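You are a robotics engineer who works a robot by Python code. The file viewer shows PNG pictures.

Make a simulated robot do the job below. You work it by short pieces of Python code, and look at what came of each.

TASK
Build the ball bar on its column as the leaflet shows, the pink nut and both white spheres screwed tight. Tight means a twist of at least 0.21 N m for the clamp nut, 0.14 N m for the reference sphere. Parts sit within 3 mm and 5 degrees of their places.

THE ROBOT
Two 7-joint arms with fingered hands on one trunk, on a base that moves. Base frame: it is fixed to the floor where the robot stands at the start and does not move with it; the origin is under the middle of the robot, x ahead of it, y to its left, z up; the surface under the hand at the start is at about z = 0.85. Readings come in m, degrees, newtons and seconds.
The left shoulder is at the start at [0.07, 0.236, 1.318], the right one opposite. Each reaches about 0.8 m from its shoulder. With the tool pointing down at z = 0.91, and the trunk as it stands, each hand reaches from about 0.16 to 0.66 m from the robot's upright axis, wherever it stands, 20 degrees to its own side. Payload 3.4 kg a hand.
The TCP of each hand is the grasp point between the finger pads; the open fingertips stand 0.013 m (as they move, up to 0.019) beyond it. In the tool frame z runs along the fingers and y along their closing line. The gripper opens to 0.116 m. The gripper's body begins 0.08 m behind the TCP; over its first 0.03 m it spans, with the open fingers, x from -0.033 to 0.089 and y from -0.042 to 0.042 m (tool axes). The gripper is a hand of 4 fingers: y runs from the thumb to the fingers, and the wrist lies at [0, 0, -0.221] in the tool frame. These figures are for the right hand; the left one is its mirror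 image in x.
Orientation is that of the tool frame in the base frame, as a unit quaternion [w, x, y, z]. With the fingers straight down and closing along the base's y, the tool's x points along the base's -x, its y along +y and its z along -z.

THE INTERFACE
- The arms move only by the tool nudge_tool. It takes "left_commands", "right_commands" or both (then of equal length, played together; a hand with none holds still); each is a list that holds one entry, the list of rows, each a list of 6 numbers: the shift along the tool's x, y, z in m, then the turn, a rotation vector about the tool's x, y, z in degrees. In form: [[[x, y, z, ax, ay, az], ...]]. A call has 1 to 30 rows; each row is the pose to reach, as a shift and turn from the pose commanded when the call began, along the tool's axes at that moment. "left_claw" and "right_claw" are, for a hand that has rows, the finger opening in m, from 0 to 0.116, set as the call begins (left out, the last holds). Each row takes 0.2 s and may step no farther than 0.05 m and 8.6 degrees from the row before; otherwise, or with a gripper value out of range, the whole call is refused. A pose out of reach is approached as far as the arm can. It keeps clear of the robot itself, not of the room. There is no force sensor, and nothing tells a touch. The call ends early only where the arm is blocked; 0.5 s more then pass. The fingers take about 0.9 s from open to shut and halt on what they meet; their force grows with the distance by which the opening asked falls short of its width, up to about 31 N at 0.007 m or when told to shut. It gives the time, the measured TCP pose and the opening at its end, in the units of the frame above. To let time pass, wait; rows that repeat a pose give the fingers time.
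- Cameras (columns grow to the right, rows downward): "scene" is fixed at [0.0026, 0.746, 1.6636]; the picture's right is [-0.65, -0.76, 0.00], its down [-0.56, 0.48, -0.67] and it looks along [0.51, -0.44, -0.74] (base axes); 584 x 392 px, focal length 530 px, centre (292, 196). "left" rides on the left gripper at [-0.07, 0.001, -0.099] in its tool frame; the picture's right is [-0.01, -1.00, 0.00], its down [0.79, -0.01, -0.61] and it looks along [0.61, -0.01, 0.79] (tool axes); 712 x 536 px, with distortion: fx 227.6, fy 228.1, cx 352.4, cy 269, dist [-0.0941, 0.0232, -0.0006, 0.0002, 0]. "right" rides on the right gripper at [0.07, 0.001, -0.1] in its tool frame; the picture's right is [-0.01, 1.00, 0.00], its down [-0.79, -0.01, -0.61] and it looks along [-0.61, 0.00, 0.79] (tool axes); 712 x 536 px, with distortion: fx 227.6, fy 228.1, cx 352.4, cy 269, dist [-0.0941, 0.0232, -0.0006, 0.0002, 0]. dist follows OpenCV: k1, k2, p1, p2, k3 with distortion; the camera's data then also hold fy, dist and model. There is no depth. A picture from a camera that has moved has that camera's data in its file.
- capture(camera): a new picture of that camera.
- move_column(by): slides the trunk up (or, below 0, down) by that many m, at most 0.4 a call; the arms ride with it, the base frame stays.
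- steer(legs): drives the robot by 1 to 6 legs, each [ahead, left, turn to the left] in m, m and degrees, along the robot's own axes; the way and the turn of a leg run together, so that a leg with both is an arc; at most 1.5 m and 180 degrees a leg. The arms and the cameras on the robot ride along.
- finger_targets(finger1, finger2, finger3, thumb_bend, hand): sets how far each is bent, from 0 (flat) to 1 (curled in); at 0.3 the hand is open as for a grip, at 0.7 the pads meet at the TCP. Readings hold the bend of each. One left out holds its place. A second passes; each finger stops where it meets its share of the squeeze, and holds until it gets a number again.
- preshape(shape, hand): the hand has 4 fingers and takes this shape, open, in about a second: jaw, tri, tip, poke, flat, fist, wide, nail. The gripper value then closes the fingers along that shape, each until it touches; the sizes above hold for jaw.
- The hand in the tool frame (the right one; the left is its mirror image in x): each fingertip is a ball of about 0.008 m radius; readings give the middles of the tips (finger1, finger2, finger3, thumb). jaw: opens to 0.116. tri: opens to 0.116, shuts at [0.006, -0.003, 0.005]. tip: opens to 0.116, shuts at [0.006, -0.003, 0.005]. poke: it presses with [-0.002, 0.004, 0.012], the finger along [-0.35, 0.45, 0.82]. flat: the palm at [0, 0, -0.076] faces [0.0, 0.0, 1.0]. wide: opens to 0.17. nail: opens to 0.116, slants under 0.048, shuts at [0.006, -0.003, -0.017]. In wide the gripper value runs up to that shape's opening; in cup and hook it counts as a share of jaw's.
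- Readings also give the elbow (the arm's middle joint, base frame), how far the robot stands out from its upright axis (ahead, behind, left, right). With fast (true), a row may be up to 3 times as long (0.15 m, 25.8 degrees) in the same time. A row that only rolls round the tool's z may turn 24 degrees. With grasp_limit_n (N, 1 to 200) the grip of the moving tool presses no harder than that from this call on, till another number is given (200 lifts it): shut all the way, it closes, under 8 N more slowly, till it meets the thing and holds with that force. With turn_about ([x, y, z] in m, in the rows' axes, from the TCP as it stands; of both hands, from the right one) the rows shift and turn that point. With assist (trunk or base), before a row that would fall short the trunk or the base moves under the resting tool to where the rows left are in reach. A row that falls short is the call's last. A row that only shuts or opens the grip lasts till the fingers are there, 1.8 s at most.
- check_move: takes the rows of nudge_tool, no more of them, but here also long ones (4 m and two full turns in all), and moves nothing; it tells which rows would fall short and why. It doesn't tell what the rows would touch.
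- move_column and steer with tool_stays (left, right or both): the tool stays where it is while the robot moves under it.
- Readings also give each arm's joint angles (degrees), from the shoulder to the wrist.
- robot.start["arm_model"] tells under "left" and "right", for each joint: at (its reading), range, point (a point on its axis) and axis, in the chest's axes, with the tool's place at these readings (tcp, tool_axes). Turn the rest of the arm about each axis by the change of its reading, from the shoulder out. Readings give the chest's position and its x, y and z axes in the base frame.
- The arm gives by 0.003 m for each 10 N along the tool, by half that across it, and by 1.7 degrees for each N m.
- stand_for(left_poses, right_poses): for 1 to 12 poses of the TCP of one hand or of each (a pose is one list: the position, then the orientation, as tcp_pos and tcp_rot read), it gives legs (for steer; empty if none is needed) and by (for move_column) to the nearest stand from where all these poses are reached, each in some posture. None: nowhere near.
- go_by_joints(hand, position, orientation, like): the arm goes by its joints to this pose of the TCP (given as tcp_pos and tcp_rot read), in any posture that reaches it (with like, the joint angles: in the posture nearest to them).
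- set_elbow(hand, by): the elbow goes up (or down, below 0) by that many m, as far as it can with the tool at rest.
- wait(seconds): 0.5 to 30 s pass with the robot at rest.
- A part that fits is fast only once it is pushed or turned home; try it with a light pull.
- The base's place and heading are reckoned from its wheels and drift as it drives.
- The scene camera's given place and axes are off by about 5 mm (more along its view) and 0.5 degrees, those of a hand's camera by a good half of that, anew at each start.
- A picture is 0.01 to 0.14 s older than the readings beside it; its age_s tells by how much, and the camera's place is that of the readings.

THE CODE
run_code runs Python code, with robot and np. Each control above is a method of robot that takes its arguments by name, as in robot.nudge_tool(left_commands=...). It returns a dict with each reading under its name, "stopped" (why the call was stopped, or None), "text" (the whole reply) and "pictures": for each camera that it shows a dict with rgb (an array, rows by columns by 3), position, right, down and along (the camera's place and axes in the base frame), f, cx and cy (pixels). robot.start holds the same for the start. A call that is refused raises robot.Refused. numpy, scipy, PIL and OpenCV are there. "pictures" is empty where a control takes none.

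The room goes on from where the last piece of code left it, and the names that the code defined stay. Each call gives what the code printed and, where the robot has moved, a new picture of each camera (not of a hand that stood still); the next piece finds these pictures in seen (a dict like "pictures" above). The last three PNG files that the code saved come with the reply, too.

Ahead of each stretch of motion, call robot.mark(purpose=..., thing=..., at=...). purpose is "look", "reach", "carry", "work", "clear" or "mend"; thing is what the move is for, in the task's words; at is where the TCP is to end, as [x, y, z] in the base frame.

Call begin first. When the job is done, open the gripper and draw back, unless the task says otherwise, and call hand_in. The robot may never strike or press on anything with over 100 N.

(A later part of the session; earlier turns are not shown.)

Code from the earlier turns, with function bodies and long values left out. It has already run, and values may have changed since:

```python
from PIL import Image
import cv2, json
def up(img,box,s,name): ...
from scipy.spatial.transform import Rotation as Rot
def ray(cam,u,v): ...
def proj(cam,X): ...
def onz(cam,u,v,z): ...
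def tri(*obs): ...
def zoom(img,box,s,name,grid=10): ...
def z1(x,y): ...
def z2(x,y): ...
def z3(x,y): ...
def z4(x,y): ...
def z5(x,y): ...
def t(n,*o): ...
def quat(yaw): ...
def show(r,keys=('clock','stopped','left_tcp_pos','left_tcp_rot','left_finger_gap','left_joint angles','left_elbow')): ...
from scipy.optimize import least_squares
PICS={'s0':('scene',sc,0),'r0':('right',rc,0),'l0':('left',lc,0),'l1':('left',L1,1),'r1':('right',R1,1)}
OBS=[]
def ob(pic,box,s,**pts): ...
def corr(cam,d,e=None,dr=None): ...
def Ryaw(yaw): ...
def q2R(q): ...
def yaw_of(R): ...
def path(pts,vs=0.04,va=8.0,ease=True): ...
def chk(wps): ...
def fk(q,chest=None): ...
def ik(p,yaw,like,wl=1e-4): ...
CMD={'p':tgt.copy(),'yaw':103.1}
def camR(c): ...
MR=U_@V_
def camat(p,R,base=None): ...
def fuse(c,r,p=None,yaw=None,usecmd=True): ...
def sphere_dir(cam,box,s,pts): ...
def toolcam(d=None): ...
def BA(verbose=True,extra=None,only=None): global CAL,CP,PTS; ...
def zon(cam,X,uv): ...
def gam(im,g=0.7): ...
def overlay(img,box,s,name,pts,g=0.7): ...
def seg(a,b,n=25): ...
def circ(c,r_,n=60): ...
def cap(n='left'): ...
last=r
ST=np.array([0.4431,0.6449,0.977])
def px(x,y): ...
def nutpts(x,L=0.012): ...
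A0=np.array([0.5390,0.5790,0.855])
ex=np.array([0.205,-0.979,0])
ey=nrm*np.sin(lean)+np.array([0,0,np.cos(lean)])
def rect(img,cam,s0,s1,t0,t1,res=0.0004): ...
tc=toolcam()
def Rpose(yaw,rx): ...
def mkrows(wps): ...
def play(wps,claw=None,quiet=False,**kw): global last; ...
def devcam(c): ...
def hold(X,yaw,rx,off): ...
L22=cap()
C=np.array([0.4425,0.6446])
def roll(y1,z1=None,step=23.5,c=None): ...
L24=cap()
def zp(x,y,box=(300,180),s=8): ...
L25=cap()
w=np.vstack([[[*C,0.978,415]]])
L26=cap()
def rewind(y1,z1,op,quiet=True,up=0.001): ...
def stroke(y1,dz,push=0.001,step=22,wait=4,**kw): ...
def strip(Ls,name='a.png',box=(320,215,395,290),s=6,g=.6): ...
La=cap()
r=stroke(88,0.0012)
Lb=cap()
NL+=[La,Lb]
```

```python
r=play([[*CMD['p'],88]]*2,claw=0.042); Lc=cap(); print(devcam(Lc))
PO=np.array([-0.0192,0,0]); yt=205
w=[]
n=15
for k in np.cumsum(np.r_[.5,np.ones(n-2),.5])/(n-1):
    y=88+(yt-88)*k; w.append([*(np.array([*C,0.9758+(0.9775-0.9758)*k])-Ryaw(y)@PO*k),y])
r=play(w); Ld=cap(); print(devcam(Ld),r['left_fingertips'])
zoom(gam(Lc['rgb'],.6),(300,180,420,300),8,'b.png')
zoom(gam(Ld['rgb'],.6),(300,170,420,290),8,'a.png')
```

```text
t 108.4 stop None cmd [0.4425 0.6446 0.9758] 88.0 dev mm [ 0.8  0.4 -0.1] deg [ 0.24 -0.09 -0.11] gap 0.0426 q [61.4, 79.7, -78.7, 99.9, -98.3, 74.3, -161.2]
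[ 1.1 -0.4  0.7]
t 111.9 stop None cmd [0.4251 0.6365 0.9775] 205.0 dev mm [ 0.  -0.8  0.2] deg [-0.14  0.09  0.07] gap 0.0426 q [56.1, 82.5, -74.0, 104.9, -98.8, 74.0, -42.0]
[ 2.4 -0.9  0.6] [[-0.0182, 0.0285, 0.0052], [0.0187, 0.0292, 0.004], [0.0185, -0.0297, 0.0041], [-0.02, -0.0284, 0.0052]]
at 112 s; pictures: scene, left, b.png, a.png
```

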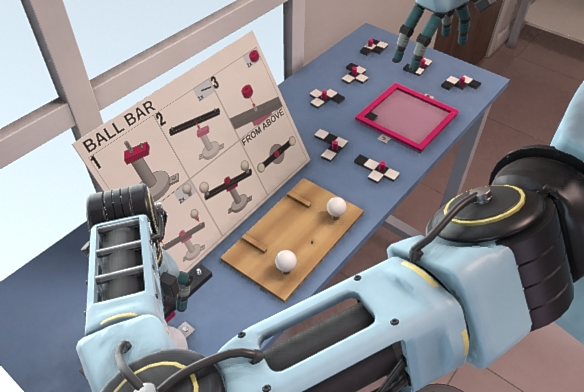

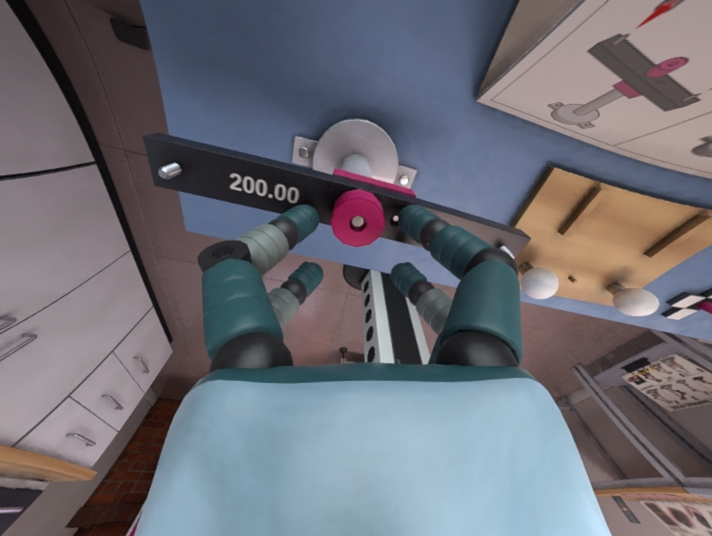

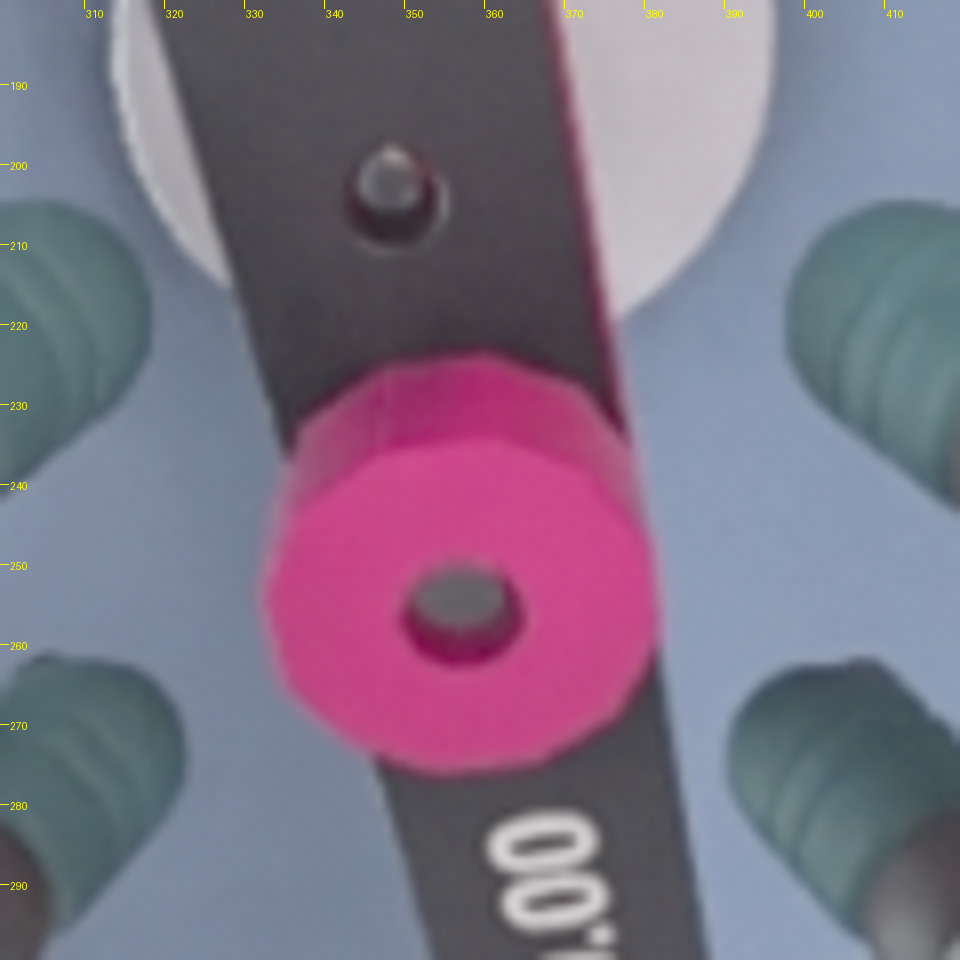

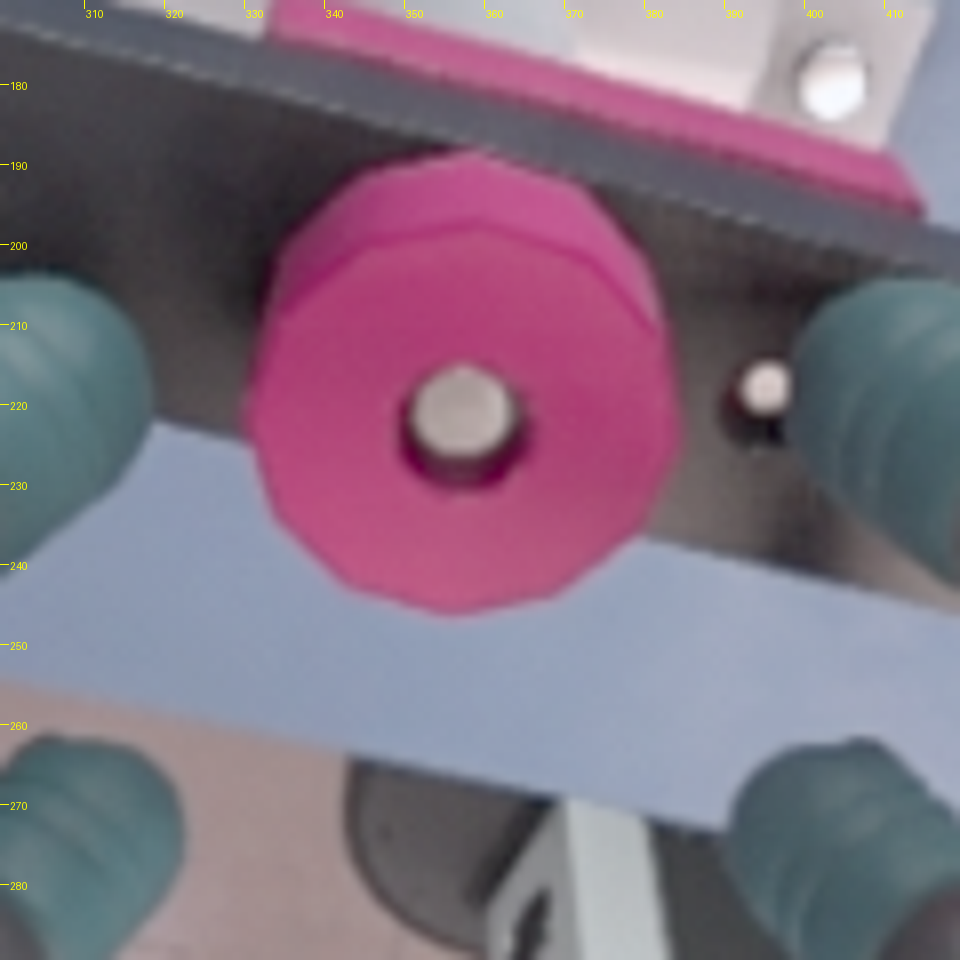

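```python
def depth_of(cam,uv):
    out=[]
    ucv=np.array([-0.185,0.983,0]); ncv=np.array([0.983,0.185,0]); ln=np.cross(ex,ey)
    for u_,v_ in uv:
        o,d=ray(cam,u_,v_); best=2.0
        if d[2]<-1e-3:
            best=min(best,-o[2]/d[2])
            t=(0.853-o[2])/d[2]; X=o+t*d; a=(X-ST)@ucv; b=(X-ST)@ncv
            if -1.1<a<0.175 and -0.115<b<0.3: best=t
            t=(0.96-o[2])/d[2]; X=o+t*d; a=(X-ST)@ucv; b=(X-ST)@ncv
            if t>0 and abs(a)<0.118 and abs(b)<0.016: best=t
        t=(A0-o)@ln/(d@ln); X=o+t*d
        if 0<t<best and 0<(X-A0)@ex<.43 and 0<(X-A0)@ey<.3: best=t
        out.append(o+d*best)
    return np.array(out)
def relpose(La,Lb,p,yaw):
    """motion of the tool from picture La to Lb: shift (mm) and turn (deg), tool axes"""
    ga=cv2.cvtColor(La['rgb'],cv2.COLOR_RGB2GRAY); gb=cv2.cvtColor(Lb['rgb'],cv2.COLOR_RGB2GRAY)
    gb=np.clip(gb.astype(float)*ga[:180].mean()/gb[:180].mean(),0,255).astype(np.uint8)
    m=np.full(ga.shape,255,np.uint8); cv2.fillPoly(m,[np.array([[110,536],[170,350],[175,230],[290,185],[420,185],[545,230],[555,360],[640,536]])],0); m[:8]=0;m[:,:8]=0;m[:,-8:]=0;m[-8:]=0
    pa=cv2.goodFeaturesToTrack(cv2.GaussianBlur(ga,(0,0),1),400,0.01,8,mask=m,blockSize=7)
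    pb,s,_=cv2.calcOpticalFlowPyrLK(ga,gb,pa,None,winSize=(15,15),maxLevel=2)
    pc,s2,_=cv2.calcOpticalFlowPyrLK(gb,ga,pb,None,winSize=(15,15),maxLevel=2)
    ok=(s[:,0]==1)&(s2[:,0]==1)&(np.linalg.norm(pc-pa,axis=2)[:,0]<0.2); pa=pa[ok,0];pb=pb[ok,0]
    R=Ryaw(yaw); X=depth_of(corr(camat(p,R),CAL['left']),pa)
    f=lambda x:(proj(corr(camat(p+R@x[:3]/1000,R@Rot.from_rotvec(np.radians(x[3:])).as_matrix()),CAL['left']),X)-pb).ravel()
    s=least_squares(f,np.zeros(6),loss='cauchy',f_scale=0.15)
    return np.round(s.x,3),len(pa),round(float(np.median(abs(s.fun))),3)
print('wedge, loaded vs free',relpose(Lc,Lb,np.array([*C,0.9758]),88))
def nutphase(L,yaw,cx,zt,lo=-80,hi=80):
    c0=np.array([cx[0],cx[1],zt]); th=np.radians(np.arange(lo,hi,1.)); rr=np.arange(.011,.017,.00005)
    P=c0+np.stack([np.outer(np.cos(th),rr),np.outer(np.sin(th),rr),np.zeros((len(th),len(rr)))],-1)
    uv=proj(tc,P.reshape(-1,3)).astype(np.float32).reshape(len(th),len(rr),2)
    im=cv2.remap(L['rgb'].astype(np.float32),uv[...,0],uv[...,1],cv2.INTER_CUBIC); pk=im[...,0]-im[...,1]
    a=pk[:,:20].mean(1,keepdims=True); b=pk[:,-20:].mean(1,keepdims=True)
    e=rr[0]+np.clip((pk-b)/(a-b),0,1).sum(1)*.00005
    A=np.c_[np.ones_like(th),np.cos(th),np.sin(th),np.cos(2*th),np.sin(2*th),np.cos(12*th),np.sin(12*th)]
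    k=np.linalg.lstsq(A,e,rcond=None)[0]; ph=np.degrees(np.arctan2(k[6],k[5]))/12
    return round((yaw-ph)%30,1),round(np.hypot(k[5],k[6])*1000,2)
n_=onz(tc,*zp(463,427,(300,170)),-0.002); print(n_,onz(tc,*zp(463,613),-0.0036))
print('free at 88',nutphase(Lc,88,onz(tc,*zp(463,613),-0.0036),-0.0036),'free at 205',nutphase(Ld,205,n_,-0.002),'before last stroke',nutphase(La,415,(0.0005,0),-0.002))
```

```text
wedge, loaded vs free (array([ 0.299,  3.19 , -0.558, -0.16 , -0.051,  0.022]), 67, 0.084)
[-0.0194  0.0002 -0.002 ] [-0.0002 -0.0002 -0.0036]
free at 88 (np.float64(22.8), np.float64(0.09)) free at 205 (np.float64(22.7), np.float64(0.16)) before last stroke (np.float64(10.0), np.float64(0.13))
at 112 s; pictures: none, as the robot has not moved
```

```python
zt_=0.9775
def around(y,z,PO_=PO,c=None): 
    c=C if c is None else c
    return [*(np.array([c[0],c[1],z])-Ryaw(y)@PO_),y]
robot.mark(purpose='work',thing='pink clamp nut',at=[float(x) for x in around(170,zt_)[:3]])
r=play([around(205,zt_)],claw=0.0); Le=cap(); print(r['left_fingertips'],r['left_bend'])
print('gripped',relpose(Ld,Le,CMD['p'],205),nutphase(Le,205,n_,-0.002,-50,50))
r=play([around(y,zt_) for y in (203,200,197,194,191.5,190)]); Lf=cap(); print(r['left_fingertips'],r['left_bend'])
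print('turned',nutphase(Lf,190,n_,-0.002,-50,50))
strip([Ld,Le,Lf],box=(300,180,412,292),s=4)
```

```text
t 113.3 stop None cmd [0.4251 0.6365 0.9775] 205.0 dev mm [ 0.1 -0.9  0.3] deg [-0.14  0.09  0.07] gap 0.0197 q [56.1, 82.5, -74.0, 104.8, -98.8, 74.0, -42.1]
[[-0.0195, 0.0224, 0.0048], [0.0188, 0.0132, 0.0046], [0.0193, -0.0135, 0.0046], [-0.0194, -0.0205, 0.0051]] [0.61, 0.66, 0.66, 0.62]
gripped (array([-0.279, -0.127, -0.071,  0.014,  0.016, -0.02 ]), 168, 0.052) (np.float64(21.7), np.float64(0.16))
t 115.0 stop None cmd [0.4236 0.6413 0.9775] 190.0 dev mm [ 0.5  0.4 -0.7] deg [0.08 0.35 0.67] gap 0.0149 q [55.7, 82.9, -73.8, 104.6, -98.9, 73.9, -57.1]
[[-0.0191, 0.018, 0.0039], [0.019, 0.0039, 0.0028], [0.0191, -0.0049, 0.0031], [-0.0187, -0.017, 0.0033]] [0.63, 0.72, 0.72, 0.62]
turned (np.float64(20.2), np.float64(0.16))
at 115 s; pictures: scene, left, a.png
```

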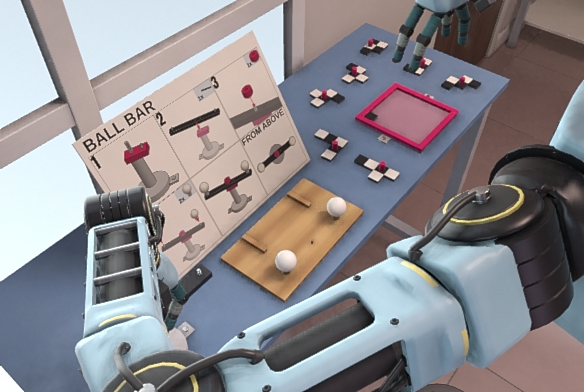

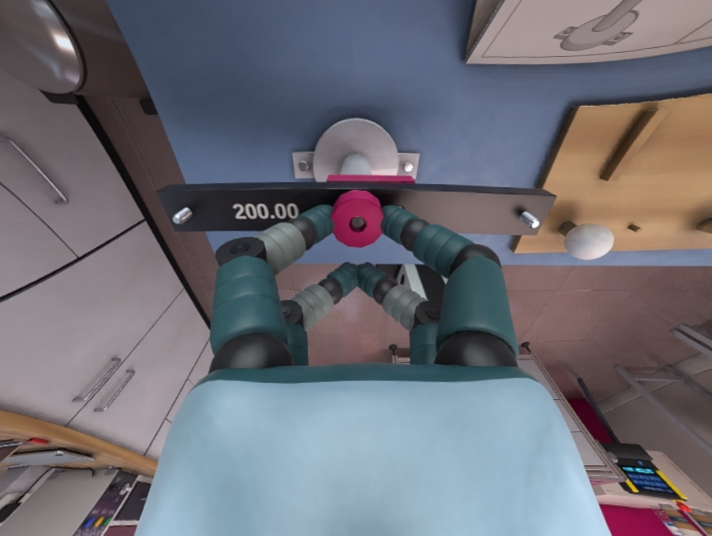

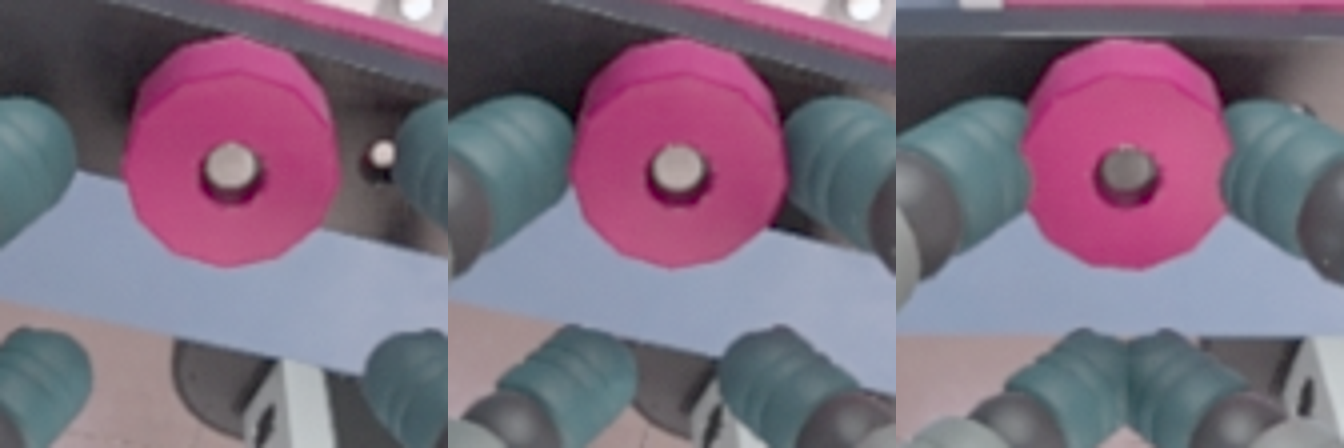

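```python
def relpose2(La,pa_,ya,Lb,pb_,yb_):
    """deviation of the tool in Lb from its commanded pose (pb_,yb_), given La free at (pa_,ya)"""
    ga=cv2.cvtColor(La['rgb'],cv2.COLOR_RGB2GRAY); gb=cv2.cvtColor(Lb['rgb'],cv2.COLOR_RGB2GRAY)
    m=np.full(ga.shape,255,np.uint8); cv2.fillPoly(m,[np.array([[110,536],[170,350],[175,230],[290,185],[420,185],[545,230],[555,360],[640,536]])],0)
    sift=cv2.SIFT_create(contrastThreshold=0.015)
    ka,da=sift.detectAndCompute(ga,m); kb,db=sift.detectAndCompute(gb,m)
    mm=[a for a,b in cv2.BFMatcher().knnMatch(da,db,k=2) if a.distance<.75*b.distance]
    A=np.array([ka[a.queryIdx].pt for a in mm]); B=np.array([kb[a.trainIdx].pt for a in mm])
    X=depth_of(corr(camat(np.array(pa_),Ryaw(ya)),CAL['left']),A); R=Ryaw(yb_); pb_=np.array(pb_)
    f=lambda x:(proj(corr(camat(pb_+R@x[:3]/1000,R@Rot.from_rotvec(np.radians(x[3:])).as_matrix()),CAL['left']),X)-B)
    ok=np.linalg.norm(f(np.zeros(6)),axis=1)<8; X=X[ok];B=B[ok]
    s=least_squares(lambda x:f(x).ravel(),np.zeros(6),loss='cauchy',f_scale=0.3)
    return np.round(s.x,3),len(B),round(float(np.median(abs(s.fun))),3)
print(relpose2(Ld,around(205,zt_)[:3],205,Lf,around(190,zt_)[:3],190))
print('camera reading',np.degrees(Rot.from_matrix(camR(Lf)@MR.T@Ryaw(190).T).as_rotvec()),np.degrees(Rot.from_matrix(camR(Ld)@MR.T@Ryaw(205).T).as_rotvec()))
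```

```text
(array([ 0.347, -0.48 ,  1.619, -0.178,  0.144, -0.603]), 51, 0.378)
camera reading [0.1195 0.2659 0.5446] [-0.0744  0.0297  0.07  ]
at 115 s; pictures: none, as the robot has not moved
```

```python
p=CMD['p'].copy()
robot.mark(purpose='clear',thing='pink clamp nut',at=[float(p[0]),float(p[1]),1.02])
r=play([[*p,190]]*2,claw=0.048); Lg=cap()
print('loaded vs free',relpose(Lg,Lf,p,190),'nut angle',nutphase(Lg,190,n_,-0.002))
SL=PTS['sL']; yq=305
robot.mark(purpose='reach',thing='white reference sphere',at=[float(SL[0]),float(SL[1]),float(SL[2]+.004)])
w=path([[p[0],p[1],1.01,196],[.43,.56,1.015,235],[SL[0],SL[1]+.03,.975,295],[SL[0],SL[1],.945,yq],[SL[0],SL[1],0.925,yq]],vs=[.02,.04,.04,.025,.015]); print(len(w))
r=play(w); L30=cap(); PICS['l30']=('left',fuse(L30,last),1); print(r['left_fingertips'])
zoom(gam(L30['rgb'],.9),(290,165,425,300),7,'a.png')
zoom(gam(Lg['rgb'],.7),(150,160,560,260),3,'b.png')
```

```text
t 116.3 stop None cmd [0.4236 0.6413 0.9775] 190.0 dev mm [ 0.4  0.5 -0.4] deg [0.2  0.36 0.1 ] gap 0.048 q [55.7, 82.9, -73.8, 104.7, -98.8, 73.9, -57.5]
loaded vs free (array([-0.116, -0.111,  0.211, -0.025,  0.07 , -0.473]), 142, 0.106) nut angle (np.float64(21.6), np.float64(0.16))
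19
t 121.1 stop None cmd [0.4316 0.3947 0.925 ] 305.0 dev mm [-1.  -0.6 -1. ] deg [-0.05 -0.1  -0.03] gap 0.048 q [53.9, 48.0, -78.9, 108.5, -118.0, 82.1, 95.1]
[[-0.0194, 0.0323, 0.0041], [0.0192, 0.0313, 0.004], [0.0191, -0.0321, 0.0055], [-0.0191, -0.0329, 0.0043]]
at 121 s; pictures: scene, left, a.png, b.png
```

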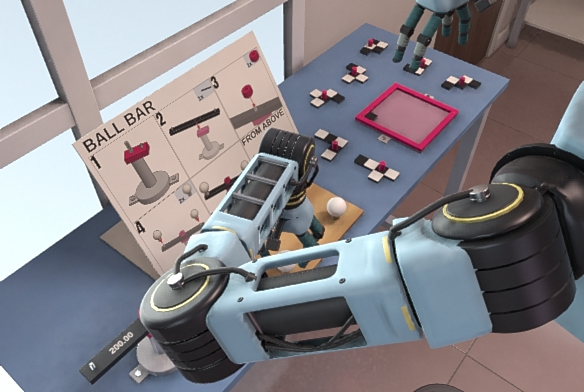

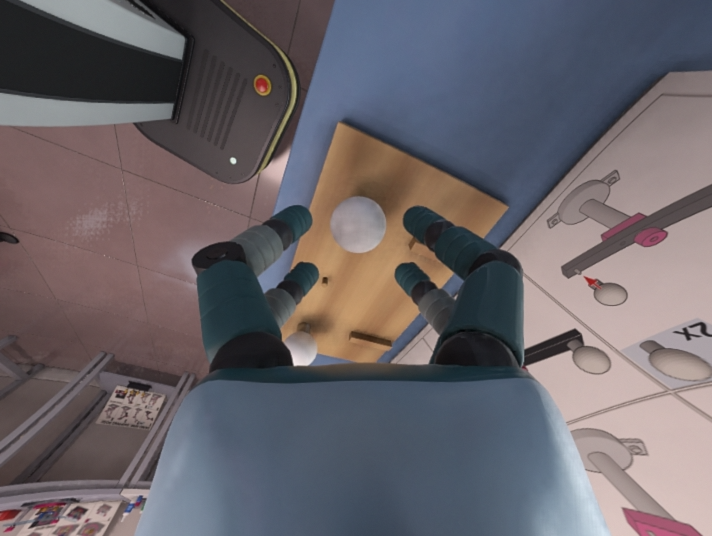

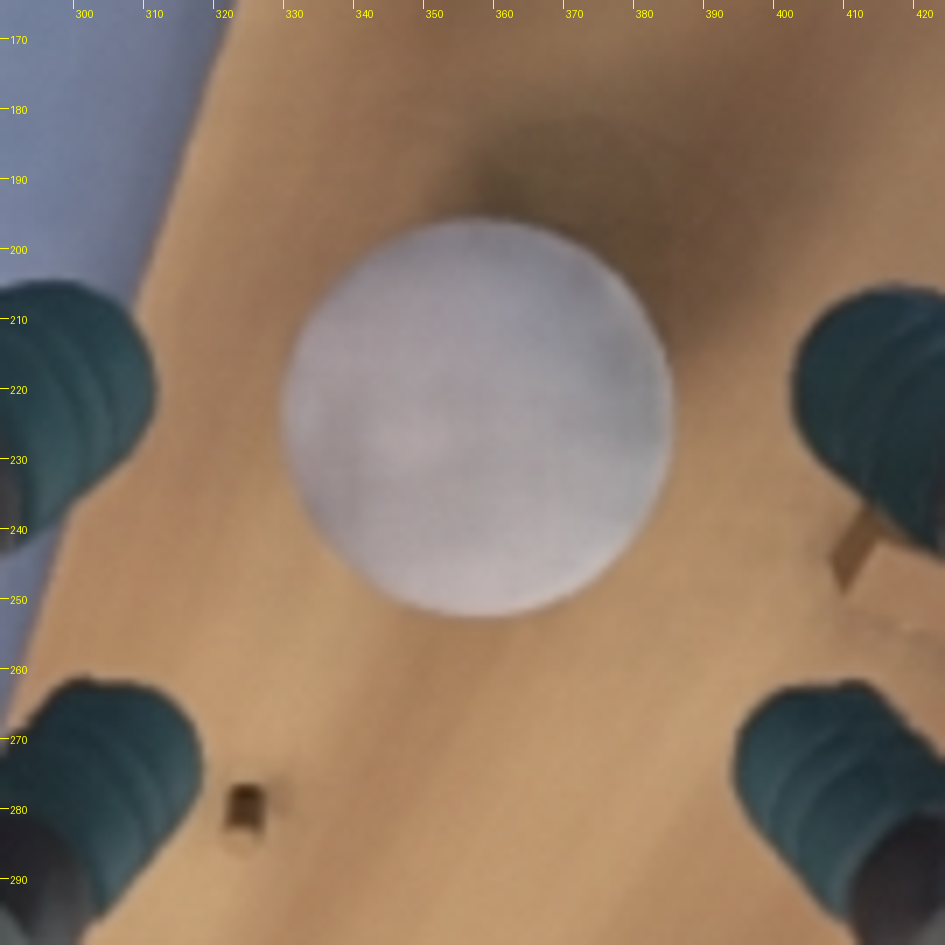

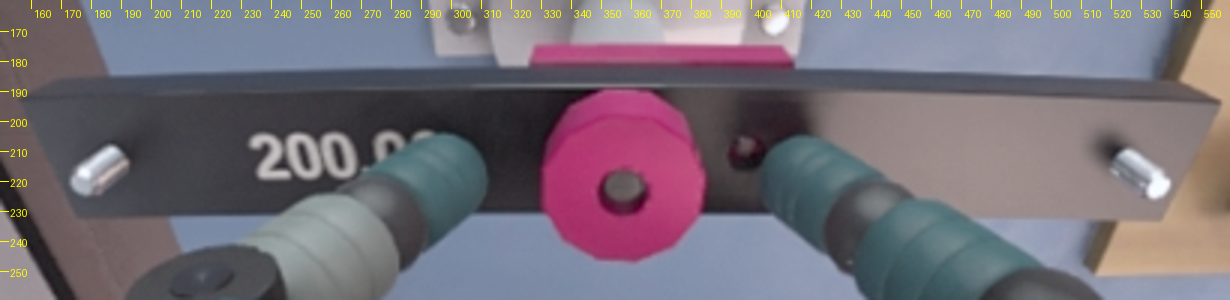

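```python
uv,sa=sphere_dir(tc,(290,165),7,[(280,410),(675,415),(478,216),(480,617),(338,274),(618,275),(340,558),(620,557)])
o_,d_=ray(tc,*uv); print(uv,'centre in tool by size',o_+d_*0.019/sa,'by height',onz(tc,*uv,PICS['l30'][1]['tp'][2]-PTS['sL'][2]),PICS['l30'][1]['tp'])
OBS.append(('l30','sL',*uv))
PICS['lg']=('left',fuse(Lg,{'left_tcp_pos':p+[.0004,.0005,-.0004],'left_tcp_rot':(lambda q:[q[3],*q[:3]])((Rot.from_rotvec(np.radians([.2,.36,.1]))*Rot.from_matrix(Ryaw(190))).as_quat())},p,190),1)
zoom(gam(Lg['rgb'],.7),(160,195,210,235),16,'a.png'); zoom(gam(Lg['rgb'],.7),(505,195,555,235),16,'b.png')
zoom(gam(L22['rgb'],.7),(225,30,285,85),14,'c.png')
```

```text
[357.7258 224.4596] centre in tool by size [-0.0012 -0.001   0.033 ] by height [-0.0017 -0.0009  0.032 ] [0.4317 0.3936 0.9247]
at 121 s; pictures: a.png, b.png, c.png
```

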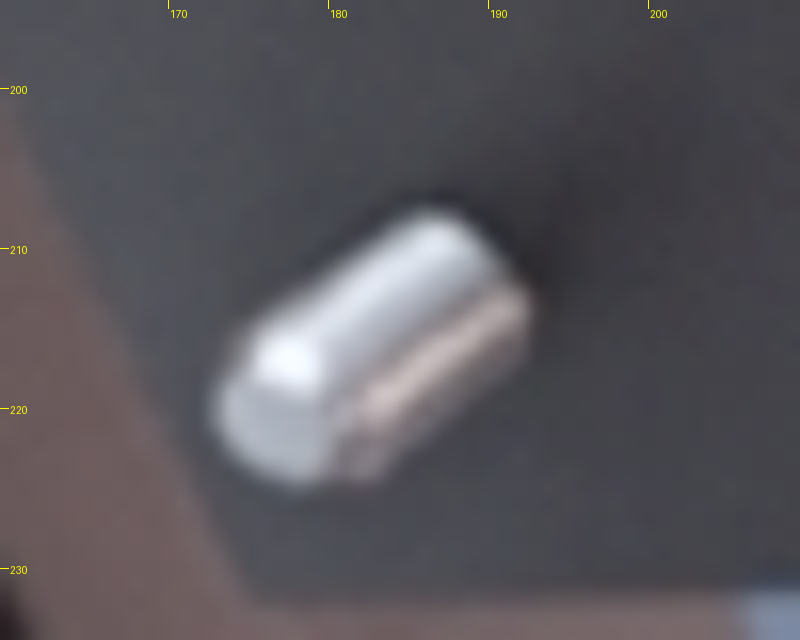

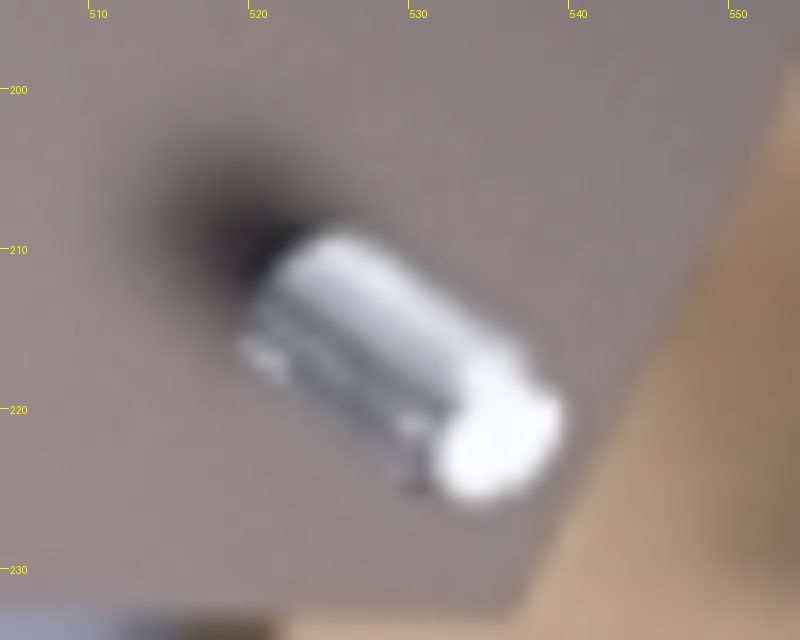

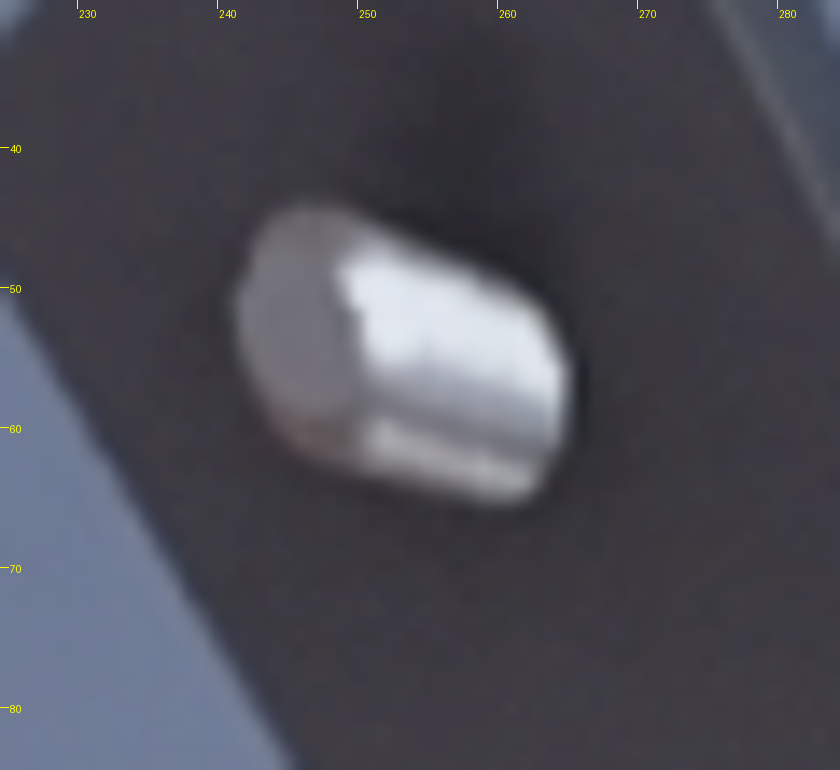

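```python
cg=corr(PICS['lg'][1],CAL['left'])
for z in (0.970,0.972,0.974):
    a=onz(cg,*zp(274,432,(160,195),16),z); b=onz(cg,*zp(498,447,(505,195),16),z); print(z,a,b,np.linalg.norm(a-b),(a+b)/2)
sc_=np.array([-0.0014,-0.0009,0.0325])
gS=CMD['p']+Ryaw(yq)@sc_+[0,0,0.0045]; print(gS)
robot.mark(purpose='reach',thing='white reference sphere',at=[float(x) for x in gS])
r=play(path([[gS[0],gS[1],0.912,yq],[*gS,yq]],vs=0.01),claw=0.04)
L31=cap()
r=play([[*gS,yq]],claw=0.016); print(r['left_fingertips'],r['left_bend'])
L32=cap(); strip([L31,L32],box=(295,185,420,310),s=4,g=.9)
```

```text
0.97 [0.4222 0.7464 0.97  ] [0.4597 0.5439 0.97  ] 0.20599550170343167 [0.441  0.6452 0.97  ]
0.972 [0.4235 0.7449 0.972 ] [0.4603 0.5459 0.972 ] 0.20238221750841956 [0.4419 0.6454 0.972 ]
0.974 [0.4247 0.7433 0.974 ] [0.4609 0.5478 0.974 ] 0.19876893331340745 [0.4428 0.6456 0.974 ]
[0.4315 0.3964 0.897 ]
t 122.5 stop None cmd [0.4315 0.3964 0.897 ] 305.0 dev mm [ 0.4 -0.1  0. ] deg [-0.05 -0.1  -0.03] gap 0.0399 q [51.6, 47.0, -80.2, 105.0, -120.3, 78.7, 93.8]
t 124.0 stop None cmd [0.4315 0.3964 0.897 ] 305.0 dev mm [-0.1 -0.9  0.9] deg [-0.05 -0.1  -0.03] gap 0.0187 q [51.6, 46.8, -80.2, 104.9, -120.2, 78.7, 93.8]
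[[-0.0185, 0.0135, 0.0032], [0.0193, 0.0137, 0.0032], [0.0191, -0.0152, 0.0039], [-0.0196, -0.0112, 0.0019]] [0.67, 0.66, 0.66, 0.65]
at 124 s; pictures: scene, left, a.png
```

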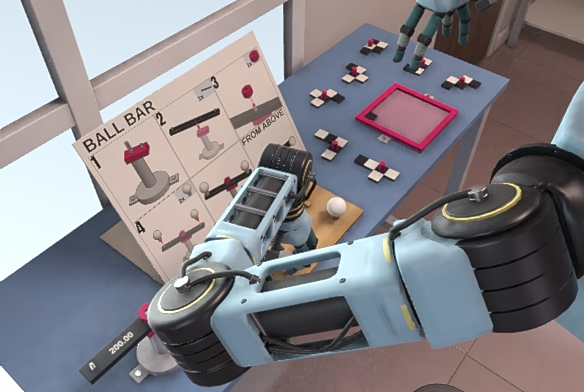

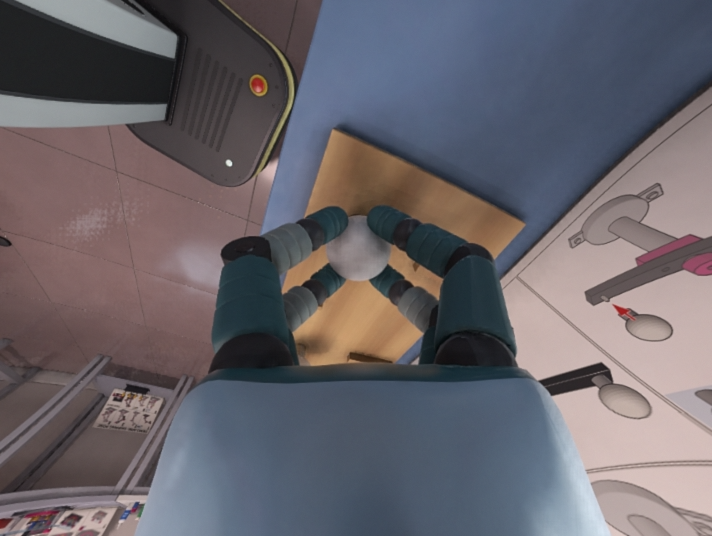

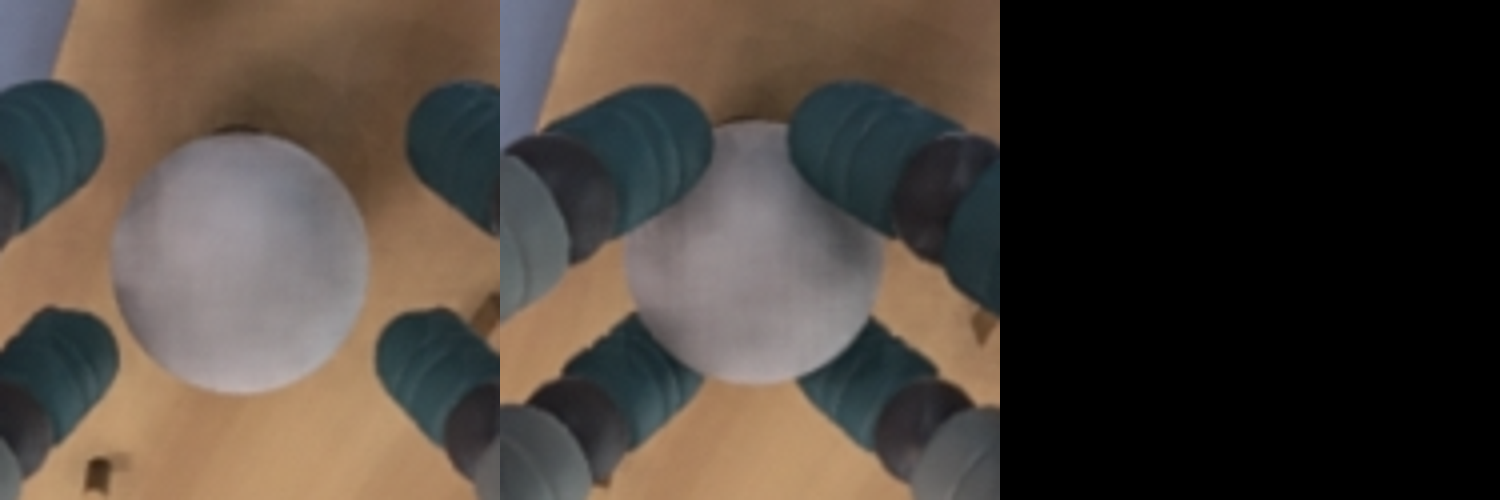

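```python
EF=np.array([0.4243,0.7437,0.9733]); EN=np.array([0.4609,0.5468,0.9733])
robot.mark(purpose='carry',thing='white reference sphere',at=[float(EF[0]),float(EF[1]),1.002])
r=play([[gS[0],gS[1],gS[2]+d,yq] for d in (0.002,0.007,0.014,0.022,0.03,0.036)]); print(r['left_fingertips'],r['left_bend'])
L33=cap(); strip([L31,L32,L33],box=(335,200,380,230),s=11,g=.7,name='a.png'); strip([L31,L32,L33],box=(295,185,420,310),s=4,g=.9,name='b.png')
Rr=cap('right'); print(proj(Rr,gS+[0,0,.03])); zoom(gam(Rr['rgb']),(560,60,712,180),7,'c.png')
```

```text
t 125.8 stop None cmd [0.4315 0.3964 0.933 ] 305.0 dev mm [-1.   1.4 -0.8] deg [-0.05 -0.1  -0.03] gap 0.0187 q [54.1, 48.9, -78.0, 109.5, -117.3, 83.0, 94.8]
[[-0.0185, 0.0135, 0.0032], [0.0193, 0.0137, 0.0032], [0.0191, -0.0152, 0.0039], [-0.0189, -0.0125, 0.0019]] [0.67, 0.66, 0.66, 0.64]
[642.8121 129.3876]
at 126 s; pictures: scene, left, a.png, b.png, c.png
```

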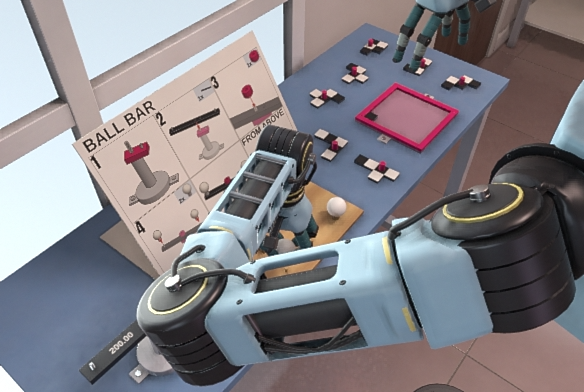

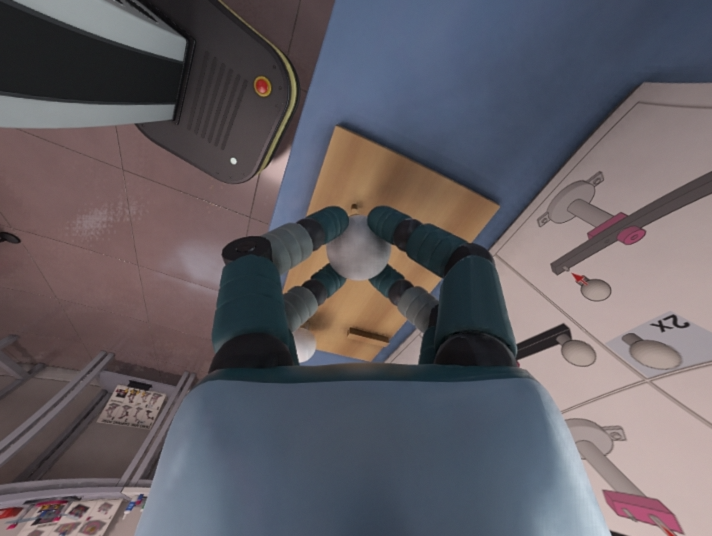

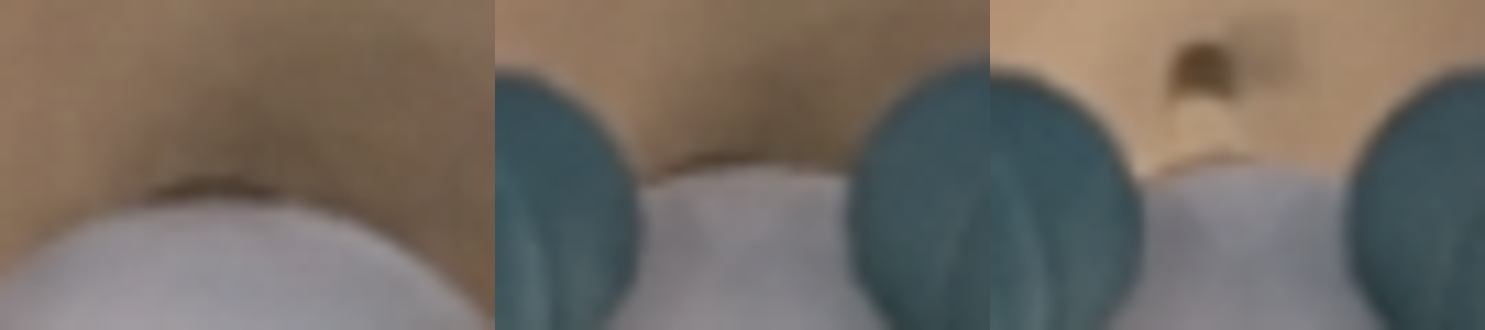

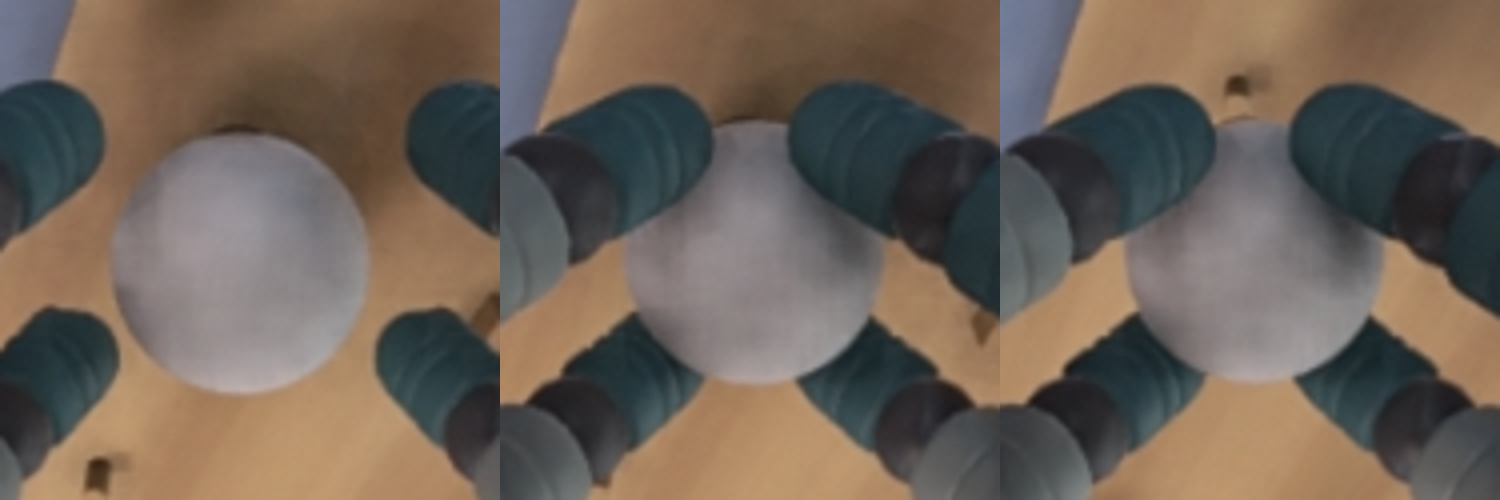

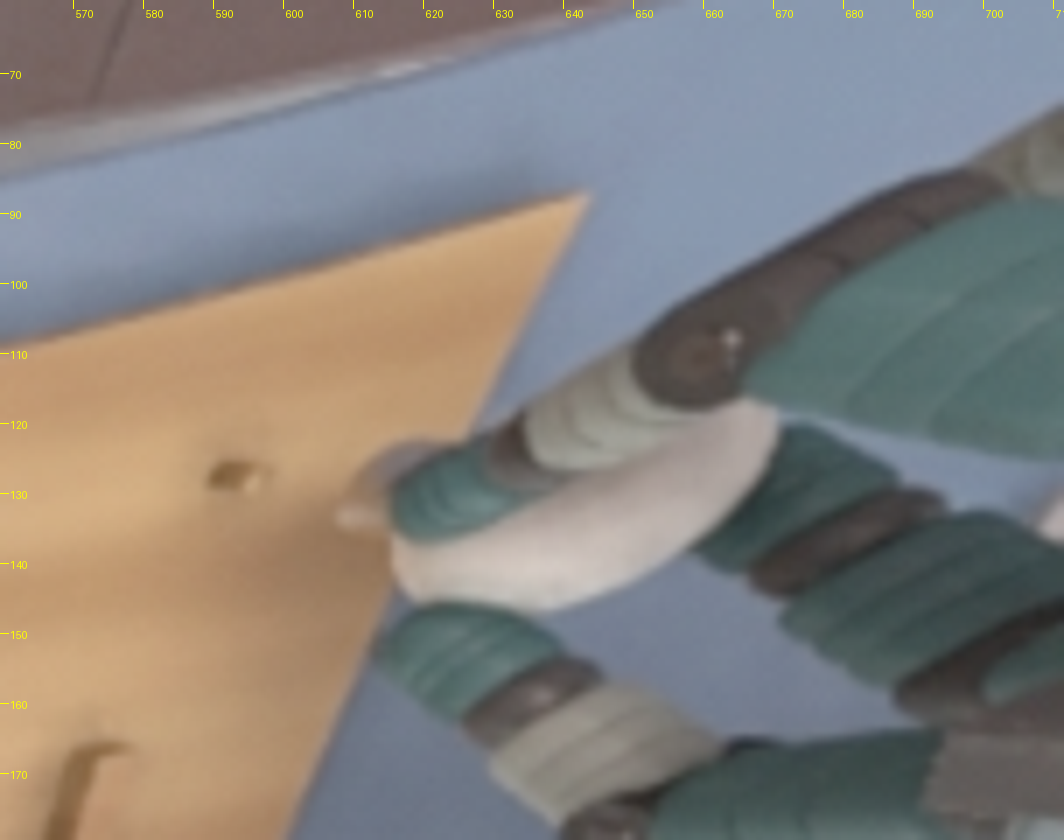

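```python
def sphfit(L,c0=(357,249),sectors=((-25,25),(155,205),(70,110),(258,282))):
    """sphere centre in the tool frame from its rim"""
    im=cv2.GaussianBlur(L['rgb'].astype(np.float32),(0,0),0.6); pts=[]
    for a,b in sectors:
        for t in np.radians(np.arange(a,b+1,4)):
            rr=np.arange(28,37,.1); uu=(c0[0]+rr*np.cos(t)).astype(np.float32)[None]; vv=(c0[1]+rr*np.sin(t)).astype(np.float32)[None]
            pr=cv2.remap(im,uu,vv,cv2.INTER_CUBIC)[0]; gq=np.linalg.norm(pr[8:]-pr[:-8],axis=1); i=gq.argmax()+4; pts.append((uu[0,i],vv[0,i]))
    D=np.array([ray(tc,*q)[1] for q in pts])
    s=least_squares(lambda n:(D@n-1)*3000,np.linalg.lstsq(D,np.ones(len(D)),rcond=None)[0],loss='cauchy',f_scale=.5); n=s.x; ca=1/np.linalg.norm(n); n=n*ca
    return tc['position']+n*0.019/np.sqrt(1-ca*ca),proj(tc,tc['position']+n)
print(sphfit(L31,(354.5,250.2)),sphfit(L32,(358,247.5),((-5,25),(155,185),(70,110),(260,280))),sphfit(L33,(358,247.5),((-5,25),(155,185),(70,110),(260,280))))
yf=428
hov=EF+Ryaw(yf)@np.array([0.027,0,0]); hov[2]=1.02
w=path([[gS[0],gS[1]+.02,1.0,yq+10],[.435,.50,1.055,340],[.437,.70,1.055,412],[*hov,yf]],vs=[.025,.035,.035,.025]); print(len(w)); chk(w)
```

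```text
(array([0.0025, 0.0013, 0.006 ]), array([354.4785, 250.6778])) (array([ 0.0007, -0.0006,  0.0061]), array([357.8041, 248.0502])) (array([ 0.0009, -0.0008,  0.0069]), array([358.0283, 247.7043]))
20
every row is in reach
left fingertips at the last pose, as now bent (base frame): [[0.439, 0.746, 1.017], [0.455, 0.781, 1.017], [0.428, 0.792, 1.016], [0.415, 0.756, 1.018]]
at 126 s; pictures: scene
```

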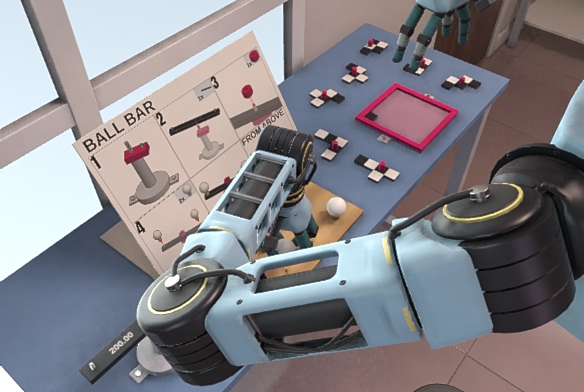

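```python
r=play(w); print(r['left_fingertips'])
L34=cap(); PICS['l34']=('left',fuse(L34,last),1); print(PICS['l34'][1]['tp']-CMD['p'])
zoom(gam(L34['rgb'],.8),(310,160,405,290),8,'a.png')
print(sphfit(L34,(358,247.5),((-5,25),(155,185),(70,110),(260,280))))
```

```text
t 131.4 stop None cmd [0.4344 0.7687 1.02  ] 428.0 dev mm [ 0.8  0.9 -0.6] deg [-0.22  0.13 -0.02] gap 0.0181 q [50.7, 84.7, -60.5, 82.7, -91.9, 79.8, 155.2]
[[-0.0185, 0.0135, 0.0032], [0.0193, 0.0137, 0.0032], [0.0188, -0.0132, 0.0038], [-0.0194, -0.0136, 0.0023]]
[0.0011 0.0006 0.0001]
(array([ 0.0006, -0.0006,  0.0076]), array([357.7936, 246.6176]))
at 131 s; pictures: scene, left, a.png
```

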